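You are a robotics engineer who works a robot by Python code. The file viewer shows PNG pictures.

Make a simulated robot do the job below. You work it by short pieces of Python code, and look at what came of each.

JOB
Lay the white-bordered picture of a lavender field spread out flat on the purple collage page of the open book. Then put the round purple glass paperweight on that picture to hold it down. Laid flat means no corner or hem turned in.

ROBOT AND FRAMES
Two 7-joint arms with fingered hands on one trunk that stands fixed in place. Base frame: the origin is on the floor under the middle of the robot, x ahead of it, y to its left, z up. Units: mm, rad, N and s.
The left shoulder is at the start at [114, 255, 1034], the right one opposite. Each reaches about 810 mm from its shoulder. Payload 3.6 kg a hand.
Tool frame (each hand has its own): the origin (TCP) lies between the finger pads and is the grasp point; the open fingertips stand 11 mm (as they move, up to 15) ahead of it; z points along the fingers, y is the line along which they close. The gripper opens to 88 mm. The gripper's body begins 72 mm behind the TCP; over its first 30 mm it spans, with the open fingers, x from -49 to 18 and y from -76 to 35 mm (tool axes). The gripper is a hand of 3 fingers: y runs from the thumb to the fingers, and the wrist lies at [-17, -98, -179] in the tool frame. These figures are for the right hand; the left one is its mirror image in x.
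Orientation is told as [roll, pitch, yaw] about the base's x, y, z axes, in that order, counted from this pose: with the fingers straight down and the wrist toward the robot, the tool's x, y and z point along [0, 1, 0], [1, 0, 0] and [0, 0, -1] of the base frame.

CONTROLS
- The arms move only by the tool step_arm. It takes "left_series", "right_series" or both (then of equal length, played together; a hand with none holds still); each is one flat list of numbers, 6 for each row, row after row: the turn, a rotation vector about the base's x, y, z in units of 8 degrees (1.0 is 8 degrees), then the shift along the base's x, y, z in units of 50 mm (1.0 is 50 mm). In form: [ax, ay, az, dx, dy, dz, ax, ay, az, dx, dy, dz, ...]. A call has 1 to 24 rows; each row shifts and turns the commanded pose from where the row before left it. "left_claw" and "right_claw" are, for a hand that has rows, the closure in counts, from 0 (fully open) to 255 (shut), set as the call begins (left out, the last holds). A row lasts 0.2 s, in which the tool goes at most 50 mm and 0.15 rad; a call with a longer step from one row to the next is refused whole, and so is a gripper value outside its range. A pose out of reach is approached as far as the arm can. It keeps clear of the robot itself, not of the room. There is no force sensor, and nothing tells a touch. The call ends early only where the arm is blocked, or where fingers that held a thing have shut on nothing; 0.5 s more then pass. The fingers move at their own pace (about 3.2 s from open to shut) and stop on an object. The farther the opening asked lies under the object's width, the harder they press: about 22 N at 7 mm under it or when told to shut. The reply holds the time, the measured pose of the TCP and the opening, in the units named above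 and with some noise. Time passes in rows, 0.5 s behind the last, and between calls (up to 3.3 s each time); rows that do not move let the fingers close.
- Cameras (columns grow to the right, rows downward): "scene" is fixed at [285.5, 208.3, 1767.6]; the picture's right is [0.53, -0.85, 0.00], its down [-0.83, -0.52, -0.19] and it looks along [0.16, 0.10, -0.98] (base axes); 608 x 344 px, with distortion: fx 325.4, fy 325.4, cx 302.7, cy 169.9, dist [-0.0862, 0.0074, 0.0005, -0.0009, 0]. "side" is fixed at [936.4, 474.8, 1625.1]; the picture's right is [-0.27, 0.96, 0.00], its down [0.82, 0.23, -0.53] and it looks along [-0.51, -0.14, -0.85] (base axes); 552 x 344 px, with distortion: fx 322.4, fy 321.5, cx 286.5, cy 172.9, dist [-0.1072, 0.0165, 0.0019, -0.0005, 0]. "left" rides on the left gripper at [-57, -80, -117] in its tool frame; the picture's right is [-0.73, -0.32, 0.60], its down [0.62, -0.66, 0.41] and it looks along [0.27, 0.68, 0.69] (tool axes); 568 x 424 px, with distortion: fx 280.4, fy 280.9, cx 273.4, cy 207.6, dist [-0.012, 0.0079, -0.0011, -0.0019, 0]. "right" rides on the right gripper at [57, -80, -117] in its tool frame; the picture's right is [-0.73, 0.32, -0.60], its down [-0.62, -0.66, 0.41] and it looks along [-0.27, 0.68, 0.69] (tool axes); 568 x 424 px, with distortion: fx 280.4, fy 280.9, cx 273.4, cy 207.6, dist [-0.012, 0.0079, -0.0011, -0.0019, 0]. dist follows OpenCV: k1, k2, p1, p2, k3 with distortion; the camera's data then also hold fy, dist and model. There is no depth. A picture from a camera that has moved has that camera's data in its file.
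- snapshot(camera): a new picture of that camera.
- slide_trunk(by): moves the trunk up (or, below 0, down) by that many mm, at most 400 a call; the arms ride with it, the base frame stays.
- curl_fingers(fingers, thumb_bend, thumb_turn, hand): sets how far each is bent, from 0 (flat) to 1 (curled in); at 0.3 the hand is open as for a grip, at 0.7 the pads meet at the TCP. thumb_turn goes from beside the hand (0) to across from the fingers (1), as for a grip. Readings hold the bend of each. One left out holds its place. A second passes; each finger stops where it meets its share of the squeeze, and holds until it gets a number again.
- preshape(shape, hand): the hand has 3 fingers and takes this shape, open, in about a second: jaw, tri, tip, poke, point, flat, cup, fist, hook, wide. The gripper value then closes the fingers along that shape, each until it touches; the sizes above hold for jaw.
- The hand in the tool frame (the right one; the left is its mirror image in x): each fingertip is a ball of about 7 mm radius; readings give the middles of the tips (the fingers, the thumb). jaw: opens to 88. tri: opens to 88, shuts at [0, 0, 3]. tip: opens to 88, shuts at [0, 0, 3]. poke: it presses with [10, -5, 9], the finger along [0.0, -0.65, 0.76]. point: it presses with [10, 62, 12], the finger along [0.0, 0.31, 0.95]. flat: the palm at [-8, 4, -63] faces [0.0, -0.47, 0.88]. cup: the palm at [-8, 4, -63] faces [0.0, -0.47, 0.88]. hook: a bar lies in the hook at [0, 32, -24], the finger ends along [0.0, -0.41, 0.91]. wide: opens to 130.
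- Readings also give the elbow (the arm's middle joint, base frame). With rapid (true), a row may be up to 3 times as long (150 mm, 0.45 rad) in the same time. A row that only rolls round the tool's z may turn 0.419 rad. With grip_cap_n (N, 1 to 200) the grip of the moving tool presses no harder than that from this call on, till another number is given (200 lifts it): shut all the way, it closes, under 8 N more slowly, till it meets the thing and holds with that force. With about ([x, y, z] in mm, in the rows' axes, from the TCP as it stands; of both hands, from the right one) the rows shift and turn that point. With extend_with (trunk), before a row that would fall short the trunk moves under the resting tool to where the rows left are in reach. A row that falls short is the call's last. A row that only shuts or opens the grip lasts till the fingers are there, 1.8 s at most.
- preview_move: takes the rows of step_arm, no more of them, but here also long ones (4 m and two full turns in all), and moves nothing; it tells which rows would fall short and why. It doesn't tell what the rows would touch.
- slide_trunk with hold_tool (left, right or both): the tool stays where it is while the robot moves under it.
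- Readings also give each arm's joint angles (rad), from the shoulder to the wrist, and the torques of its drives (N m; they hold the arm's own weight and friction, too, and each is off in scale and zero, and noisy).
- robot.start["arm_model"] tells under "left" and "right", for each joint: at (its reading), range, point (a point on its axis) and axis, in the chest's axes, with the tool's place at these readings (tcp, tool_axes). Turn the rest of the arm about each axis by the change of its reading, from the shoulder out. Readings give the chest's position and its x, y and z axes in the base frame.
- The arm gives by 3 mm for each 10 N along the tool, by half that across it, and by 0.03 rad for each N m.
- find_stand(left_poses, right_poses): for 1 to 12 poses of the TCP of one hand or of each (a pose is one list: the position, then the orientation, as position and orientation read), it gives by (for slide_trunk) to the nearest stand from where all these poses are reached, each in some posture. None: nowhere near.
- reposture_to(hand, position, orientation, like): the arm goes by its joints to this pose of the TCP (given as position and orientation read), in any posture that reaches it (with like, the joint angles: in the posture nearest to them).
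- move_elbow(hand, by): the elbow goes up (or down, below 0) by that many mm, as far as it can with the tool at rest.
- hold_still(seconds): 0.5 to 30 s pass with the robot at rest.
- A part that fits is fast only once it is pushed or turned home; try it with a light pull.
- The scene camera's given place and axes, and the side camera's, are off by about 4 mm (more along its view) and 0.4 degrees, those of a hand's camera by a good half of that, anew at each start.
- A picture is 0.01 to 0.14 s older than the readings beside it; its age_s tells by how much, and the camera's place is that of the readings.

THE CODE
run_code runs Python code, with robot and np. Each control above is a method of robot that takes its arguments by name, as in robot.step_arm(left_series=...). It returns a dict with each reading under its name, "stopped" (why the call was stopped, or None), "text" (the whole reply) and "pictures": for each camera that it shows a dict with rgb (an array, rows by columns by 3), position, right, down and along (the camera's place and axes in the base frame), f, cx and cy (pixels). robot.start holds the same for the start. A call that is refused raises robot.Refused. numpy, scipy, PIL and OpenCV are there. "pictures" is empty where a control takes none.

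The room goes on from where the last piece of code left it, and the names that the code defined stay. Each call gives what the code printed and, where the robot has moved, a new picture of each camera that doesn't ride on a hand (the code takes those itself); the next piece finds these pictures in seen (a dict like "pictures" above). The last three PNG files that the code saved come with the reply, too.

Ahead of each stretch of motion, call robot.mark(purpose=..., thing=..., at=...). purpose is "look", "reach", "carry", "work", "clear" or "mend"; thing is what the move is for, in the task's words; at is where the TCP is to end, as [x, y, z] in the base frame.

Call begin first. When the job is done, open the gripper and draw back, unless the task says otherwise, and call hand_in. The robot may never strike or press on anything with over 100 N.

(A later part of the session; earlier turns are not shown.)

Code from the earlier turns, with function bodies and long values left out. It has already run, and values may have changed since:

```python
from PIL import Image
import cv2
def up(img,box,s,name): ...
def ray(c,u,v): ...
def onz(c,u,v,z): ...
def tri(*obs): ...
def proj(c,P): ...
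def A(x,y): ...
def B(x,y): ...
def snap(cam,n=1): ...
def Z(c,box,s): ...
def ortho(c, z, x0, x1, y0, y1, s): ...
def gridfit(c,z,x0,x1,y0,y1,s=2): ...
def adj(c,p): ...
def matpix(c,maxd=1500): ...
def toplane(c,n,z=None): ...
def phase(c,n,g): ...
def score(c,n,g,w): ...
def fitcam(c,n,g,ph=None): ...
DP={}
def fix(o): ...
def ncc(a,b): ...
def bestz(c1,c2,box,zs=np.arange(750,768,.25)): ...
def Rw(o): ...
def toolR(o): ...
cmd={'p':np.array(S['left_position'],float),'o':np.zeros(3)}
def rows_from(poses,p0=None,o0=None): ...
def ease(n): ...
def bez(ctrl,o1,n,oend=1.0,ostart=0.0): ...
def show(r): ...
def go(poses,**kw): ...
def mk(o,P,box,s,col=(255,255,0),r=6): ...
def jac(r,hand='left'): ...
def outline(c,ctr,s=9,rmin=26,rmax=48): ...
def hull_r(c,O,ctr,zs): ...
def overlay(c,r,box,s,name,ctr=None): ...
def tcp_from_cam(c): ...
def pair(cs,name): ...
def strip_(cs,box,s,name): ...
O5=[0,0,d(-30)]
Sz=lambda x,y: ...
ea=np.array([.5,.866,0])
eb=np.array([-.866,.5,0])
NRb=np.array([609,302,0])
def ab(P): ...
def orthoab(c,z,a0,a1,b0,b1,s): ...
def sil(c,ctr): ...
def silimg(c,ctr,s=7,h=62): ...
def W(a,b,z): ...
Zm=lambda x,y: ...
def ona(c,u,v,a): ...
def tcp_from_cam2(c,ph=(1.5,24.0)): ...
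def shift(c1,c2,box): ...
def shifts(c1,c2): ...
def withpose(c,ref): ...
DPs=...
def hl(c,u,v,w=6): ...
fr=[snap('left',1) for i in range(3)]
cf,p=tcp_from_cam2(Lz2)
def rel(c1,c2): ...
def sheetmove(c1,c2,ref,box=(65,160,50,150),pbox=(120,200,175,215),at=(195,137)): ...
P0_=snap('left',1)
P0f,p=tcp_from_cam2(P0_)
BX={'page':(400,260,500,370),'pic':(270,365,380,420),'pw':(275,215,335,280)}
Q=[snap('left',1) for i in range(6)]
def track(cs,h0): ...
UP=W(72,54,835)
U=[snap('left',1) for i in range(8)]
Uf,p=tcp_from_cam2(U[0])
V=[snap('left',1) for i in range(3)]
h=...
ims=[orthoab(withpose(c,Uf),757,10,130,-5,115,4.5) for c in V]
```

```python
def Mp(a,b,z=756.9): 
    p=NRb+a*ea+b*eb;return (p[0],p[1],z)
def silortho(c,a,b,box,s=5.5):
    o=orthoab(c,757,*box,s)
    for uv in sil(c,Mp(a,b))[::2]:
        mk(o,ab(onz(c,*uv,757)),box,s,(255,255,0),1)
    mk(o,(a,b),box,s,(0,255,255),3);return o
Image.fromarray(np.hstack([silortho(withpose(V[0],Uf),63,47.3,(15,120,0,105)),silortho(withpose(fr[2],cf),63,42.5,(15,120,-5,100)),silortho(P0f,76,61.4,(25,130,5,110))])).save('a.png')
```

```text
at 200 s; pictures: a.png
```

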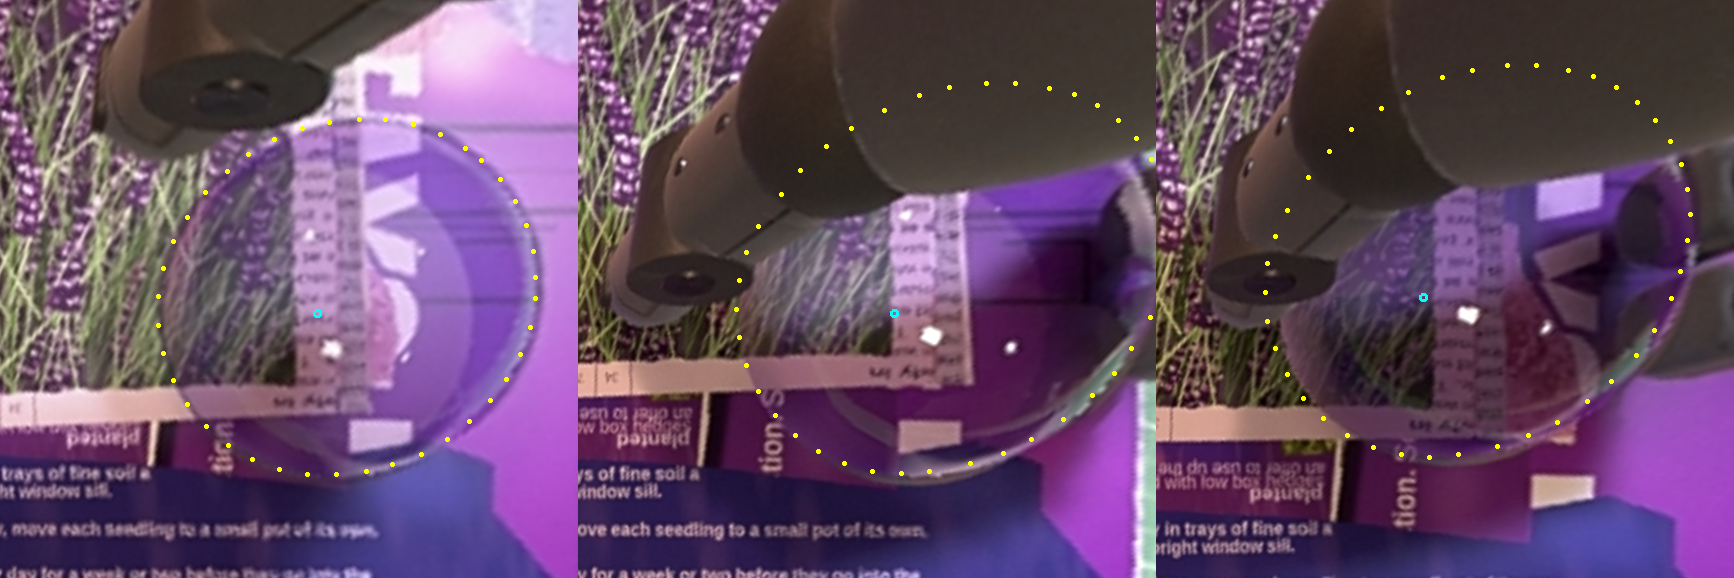

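```python
G=W(63.3,48.4,768.7)
robot.mark(purpose='mend',thing='round purple glass paperweight',at=G.round().tolist())
r=go(bez([G+[0,0,45],G+[0,0,25],G],O5,8))
X0=snap('left',1);X0f,p=tcp_from_cam2(X0);print(ab(p))
r=go([(cmd['p'],cmd['o'])],left_claw=108,grip_cap_n=7)
X1=snap('left',1);X1f,p=tcp_from_cam2(X1);print(ab(p),hl(X1,293,254,10))
Image.fromarray(np.hstack([silortho(c,62.3,46.8,(15,120,0,105),7) for c in (X0f,X1f)])).save('a.png')
up(X1['rgb'],(0,0,568,424),2,'b.png')
```

```text
stopped None t 202.3 cmd [599.9 379.5 768.7] [0.0, 0.0, -0.524]
   left_position [600.9, 379.2, 768.4]
   left_orientation [-0.006, -0.002, -0.522]
   left_gripper_width 73.6
   left_bend [0.37, 0.37, 0.98]
   left_fingertips [[-10.4, 43.8, 4.0], [10.7, 43.6, 3.8], [0.0, -44.4, 3.4]]
   left_joint angles [-0.853, 2.108, 0.609, 1.621, 2.011, -0.387, -0.274]
   left_joint torques [11.57, 4.81, 5.36, -1.1, 0.01, 0.5, -0.01]
   left_elbow [277.8, 512.6, 1090.6]
   chest position [97.8, 1.5, 1041.1]
[ 63.8  48.1 768.2]
stopped None t 206.7 cmd [599.9 379.5 768.7] [0.0, 0.0, -0.524]
   left_position [600.9, 379.2, 768.7]
   left_orientation [-0.006, -0.002, -0.522]
   left_gripper_width 55.2
   left_bend [0.45, 0.44, 0.99]
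   left_fingertips [[-9.8, 34.4, 2.4], [10.3, 35.3, 3.1], [0.4, -36.1, 2.6]]
   left_joint angles [-0.852, 2.108, 0.609, 1.621, 2.011, -0.387, -0.274]
   left_joint torques [11.09, 4.74, 5.51, -1.62, 0.04, 0.5, -0.06]
   left_elbow [277.8, 512.6, 1090.6]
   chest position [97.8, 1.5, 1041.1]
[ 63.8  48.2 768.6] [291.93, 254.96]
at 207 s; pictures: scene, side, a.png, b.png
```

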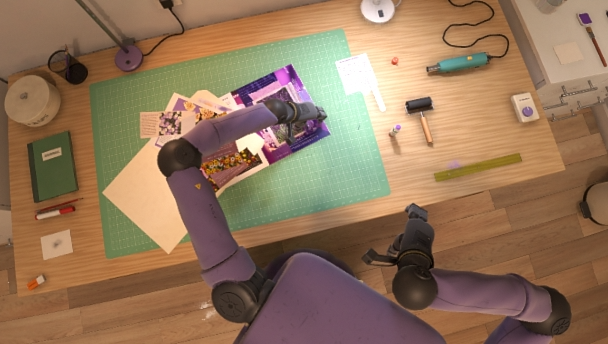

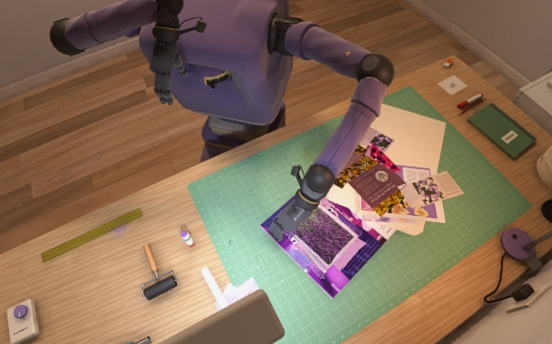

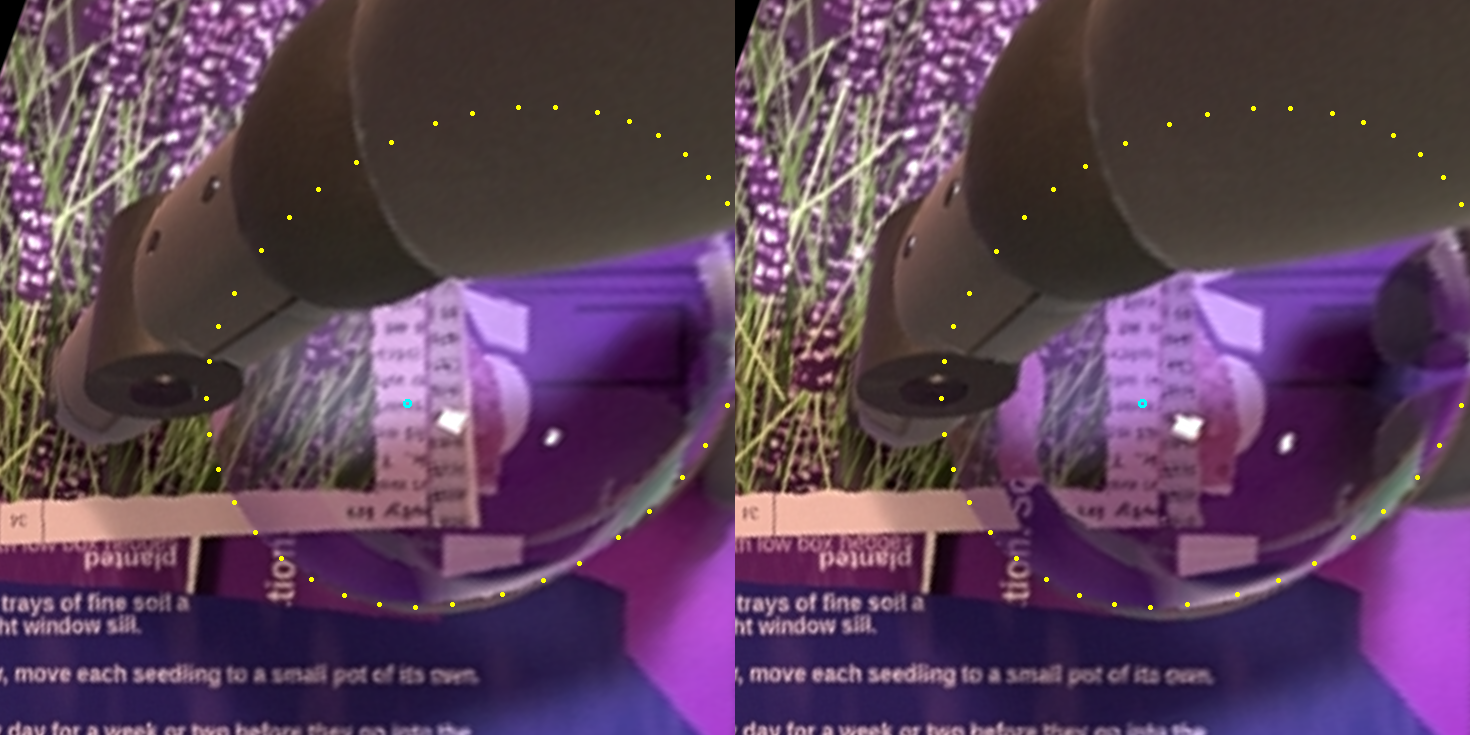

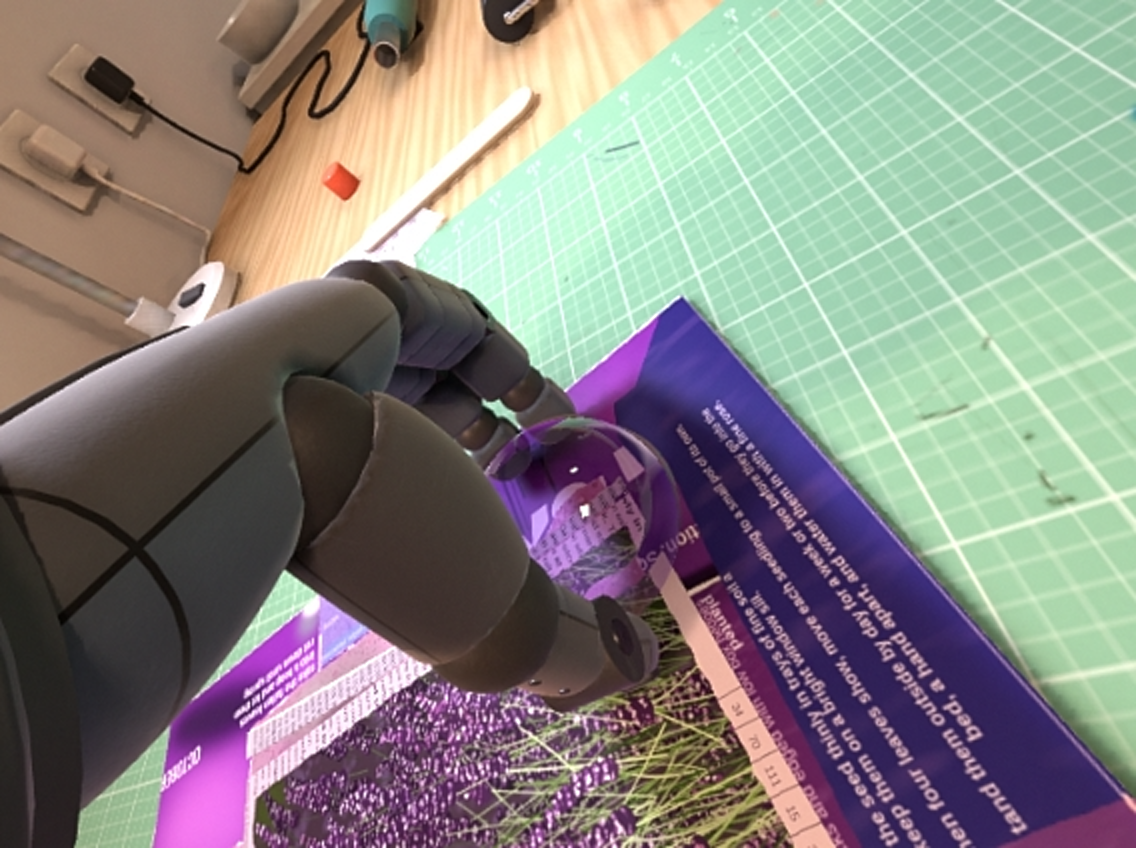

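```python
TG=W(63.5,64.3,768.4);END=W(70,105,900)
robot.mark(purpose='carry',thing='round purple glass paperweight',at=TG.round().tolist())
c0=cmd['p'].copy()
r=go(bez([c0+[0,0,12],TG+[0,0,12],TG],O5,9))
Y0=snap('left',1);Y0f,p=tcp_from_cam2(Y0);print(ab(p),hl(Y0,293,254,10))
path=bez([TG+[0,0,25]-3*eb,TG+[0,0,70]-3*eb,TG+[0,0,110],END],O5,11)
pv=robot.preview_move(left_series=rows_from(path));print(pv['text'])
if pv['text'].startswith('every'):
    robot.mark(purpose='clear',thing='round purple glass paperweight',at=END.round().tolist())
    r=go([(cmd['p'],cmd['o'])],left_claw=50)
    r=go(path,left_claw=0)
    Y=[snap('left',1) for i in range(3)]
    Yf=adj(Y[0],np.r_[Uf['position']-U[0]['position'],DPs[3:]])
    try:
        n,g=matpix(Y[0],420);Yf=adj(Y[0],fitcam(Y[0],n,g,np.array([1.5,24.])))
    except Exception as ex: print(ex)
    Image.fromarray(np.hstack([silortho(Y0f,61.5,62,(15,120,0,105),4.4)]+[silortho(withpose(c,Yf),56,55,(15,120,0,105),4.4) for c in Y])).save('a.png')
    up(Y[-1]['rgb'],(0,0,568,424),2,'b.png')
```

```text
stopped None t 208.8 cmd [586.3 387.6 768.4] [0.0, 0.0, -0.524]
   left_position [586.9, 386.9, 769.5]
   left_orientation [-0.006, -0.002, -0.522]
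   left_gripper_width 54.5
   left_bend [0.45, 0.45, 0.99]
   left_fingertips [[-9.8, 34.4, 2.4], [10.3, 35.3, 3.1], [0.4, -36.1, 2.6]]
   left_joint angles [-0.812, 2.059, 0.576, 1.667, 1.974, -0.393, -0.267]
   left_joint torques [11.33, 4.48, 6.21, -1.38, 0.12, 0.62, -0.08]
   left_elbow [264.3, 524.4, 1092.6]
   chest position [97.9, 1.6, 1041.1]
[ 64.2  64.  769. ] [291.79, 254.91]
every row is in reach
left fingertips at the last pose, as now bent (base frame): [[579.0, 387.0, 898.0], [589.0, 404.0, 898.0], [523.0, 430.0, 898.0]]
stopped None t 209.8 cmd [586.3 387.6 768.4] [0.0, 0.0, -0.524]
   left_position [586.9, 386.3, 769.0]
   left_orientation [-0.006, -0.002, -0.522]
   left_gripper_width 71.6
   left_bend [0.38, 0.38, 0.98]
   left_fingertips [[-9.6, 43.3, 3.1], [10.3, 43.3, 2.6], [-0.1, -43.4, 1.9]]
   left_joint angles [-0.812, 2.061, 0.576, 1.667, 1.972, -0.391, -0.264]
   left_joint torques [10.87, 5.11, 5.62, -1.29, 0.08, 0.41, -0.05]
   left_elbow [265.7, 523.2, 1092.0]
   chest position [97.7, 1.5, 1041.1]
stopped None t 212.6 cmd [554.3 413.6 900. ] [0.0, 0.0, -0.524]
   left_position [554.8, 412.0, 900.6]
   left_orientation [-0.006, -0.003, -0.522]
   left_gripper_width 82.5
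   left_bend [0.3, 0.35, 0.97]
   left_fingertips [[-9.8, 51.4, 4.1], [9.3, 51.2, 4.3], [0.5, -52.1, 0.8]]
   left_joint angles [-0.372, 1.871, 0.565, 1.77, 1.939, -0.815, -0.23]
   left_joint torques [8.46, 9.41, 6.2, -1.29, 0.15, 0.41, -0.09]
   left_elbow [195.3, 547.8, 1108.7]
   chest position [97.5, 1.7, 1041.1]
at 215 s; pictures: scene, side, a.png, b.png
```

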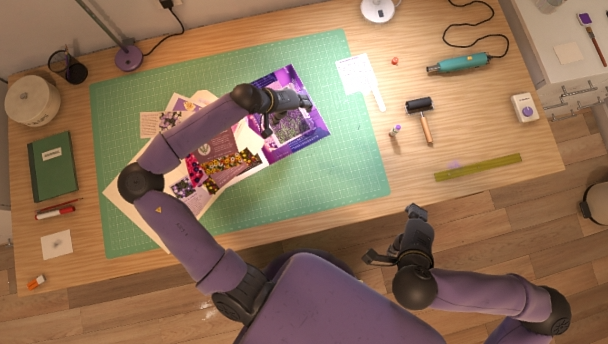

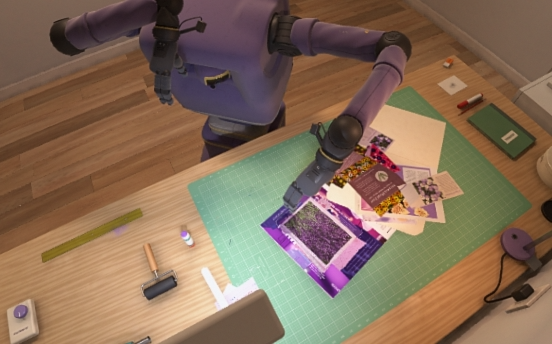

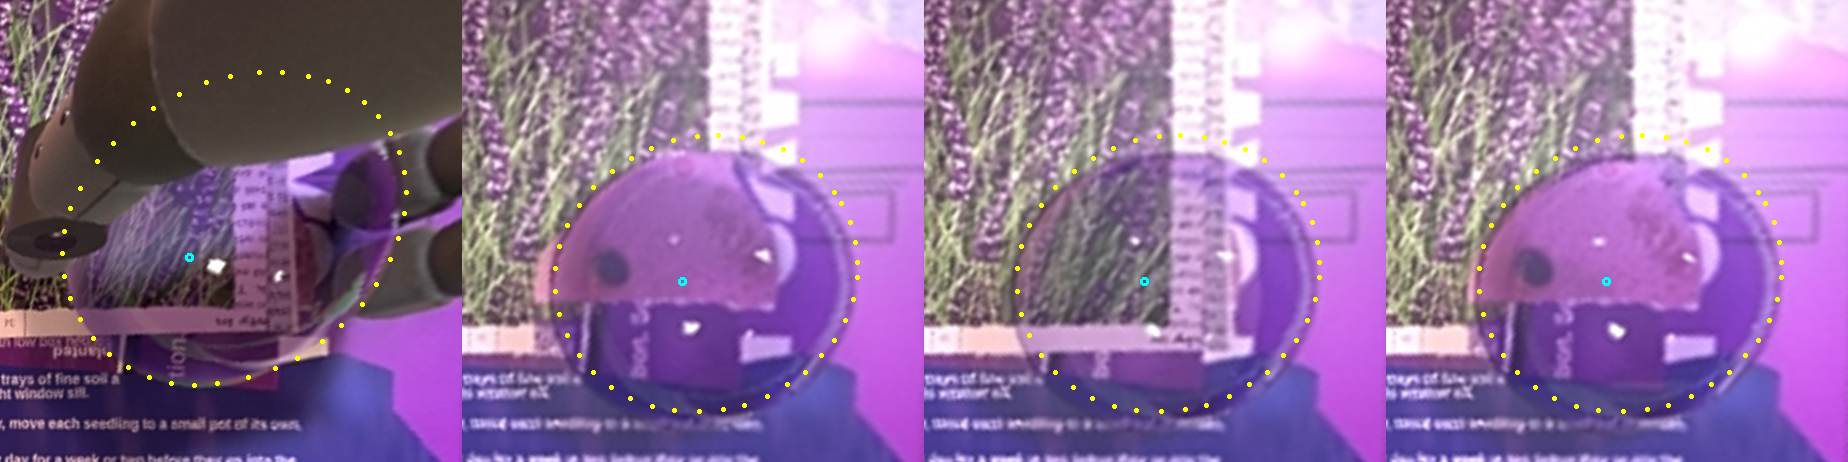

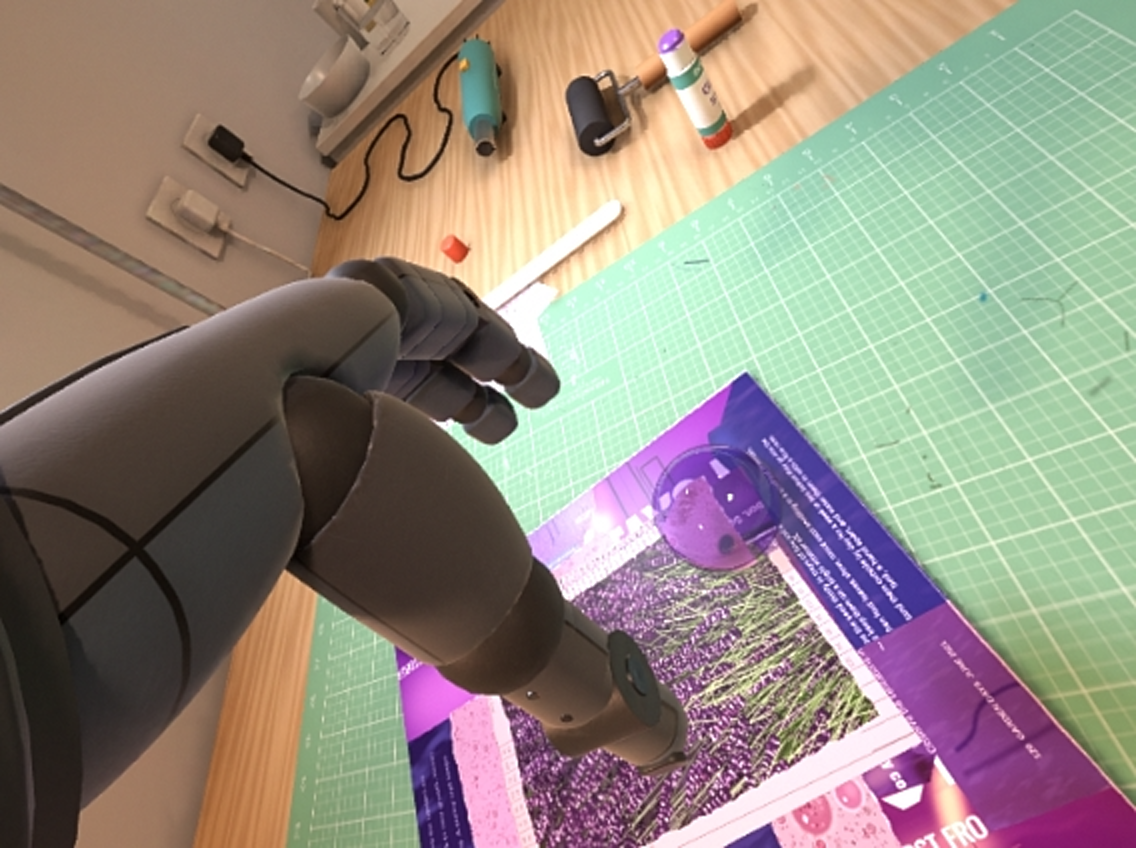

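```python
Z1=snap('left',1);SDf=adj(snap('side',1),DP['SD']);Z2=snap('left',1)
h=[365,248]
for c in Y+[Z1,Z2]:
    h=hl(c,int(round(h[0])),int(round(h[1])),4) or h
    print(h,np.round(ab(onz(Yf,*h,787))[:2],2).tolist(),shift(Y[0],c,(350,305,420,370)))
Image.fromarray(np.hstack([silortho(withpose(c,Yf),51,55.5,(10,115,0,105),6) for c in (Z1,Z2)])).save('a.png')
Image.fromarray(np.hstack([orthoab(c,757,-10,290,-10,240,2.4) for c in (SDf,withpose(Z1,Yf),withpose(Z2,Yf))])).save('b.png')
```

```text
[364.19, 248.63] [41.9, 68.13] [0.0, -0.0, 1.0]
[364.57, 248.28] [41.46, 68.06] [0.01, -0.19, 0.99]
[364.44, 247.89] [41.36, 67.7] [0.06, -0.24, 0.98]
[365.38, 247.47] [40.48, 67.88] [-0.35, -0.28, 0.96]
[365.4, 247.45] [40.46, 67.88] [-0.4, -0.31, 0.95]
at 220 s; pictures: a.png, b.png
```

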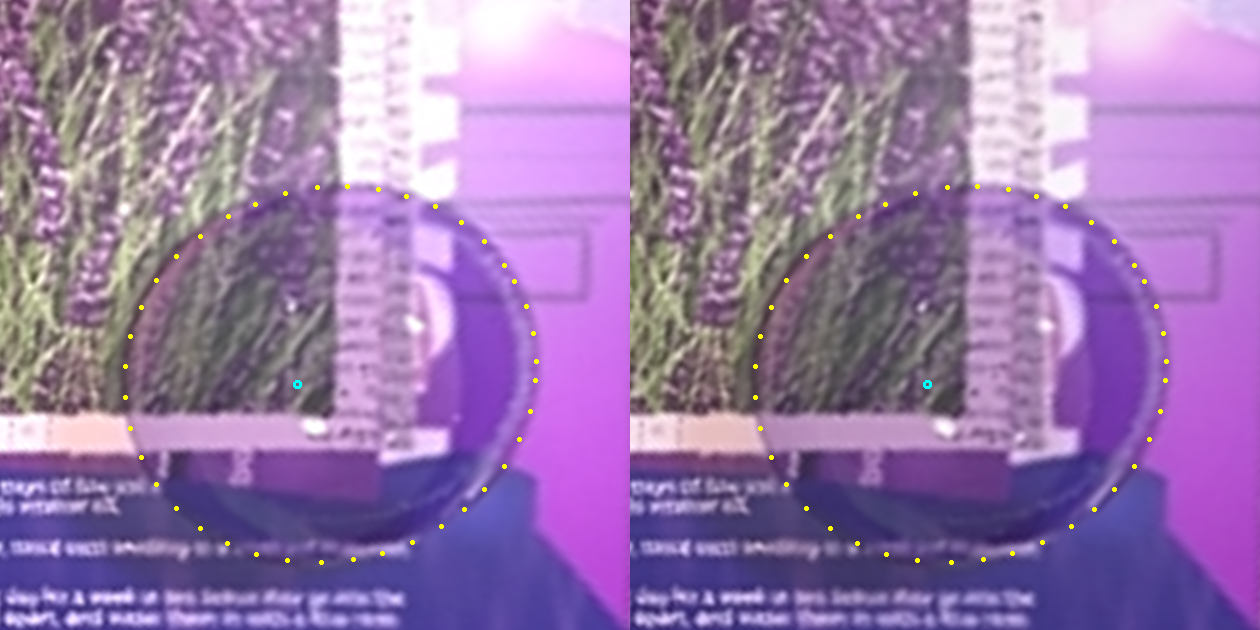

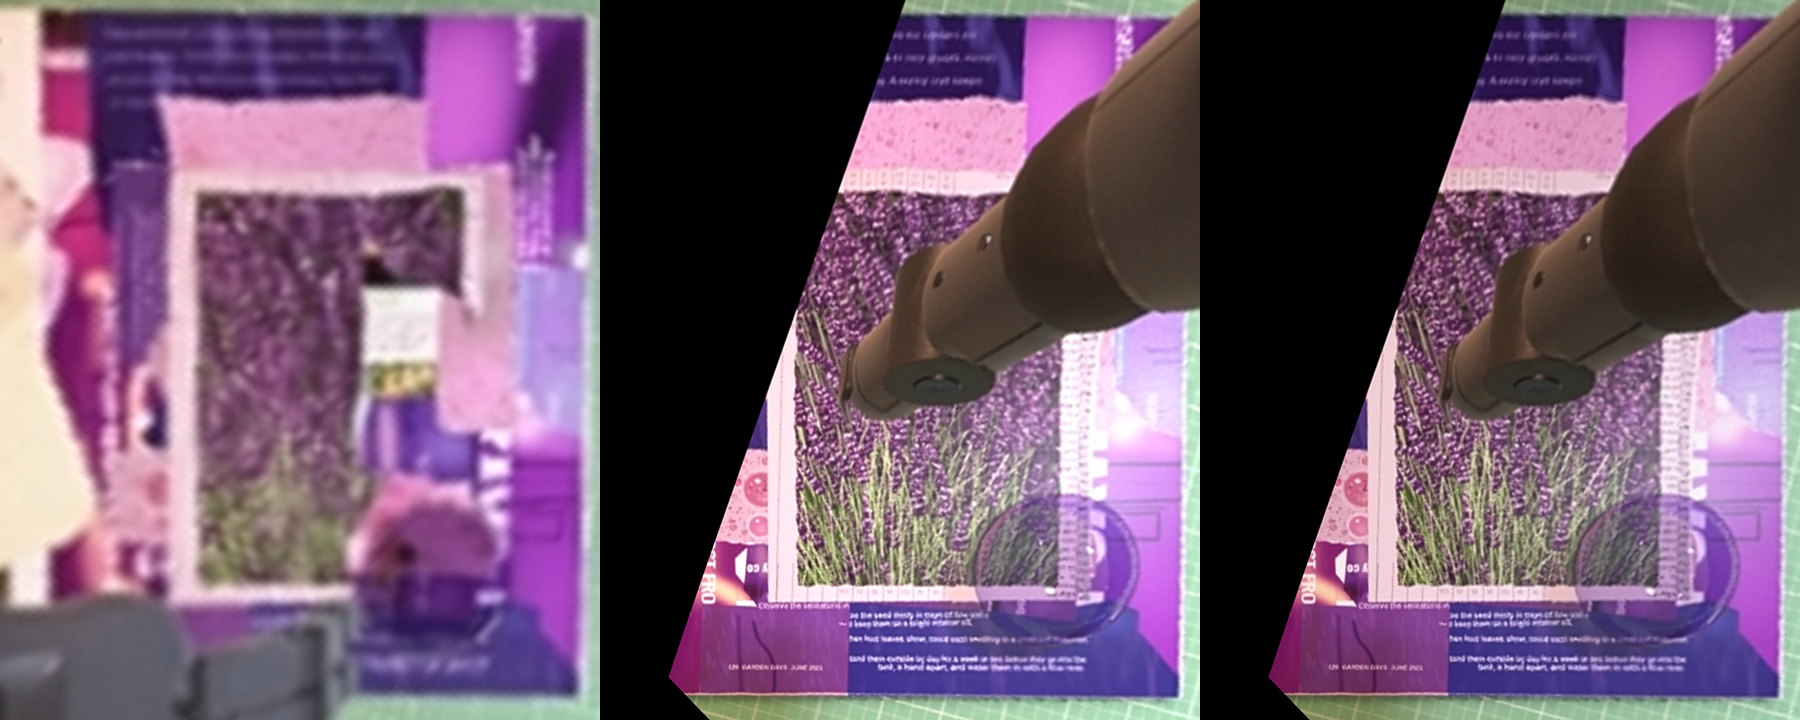

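Request:
hand_in()

```text
Handed in.
```

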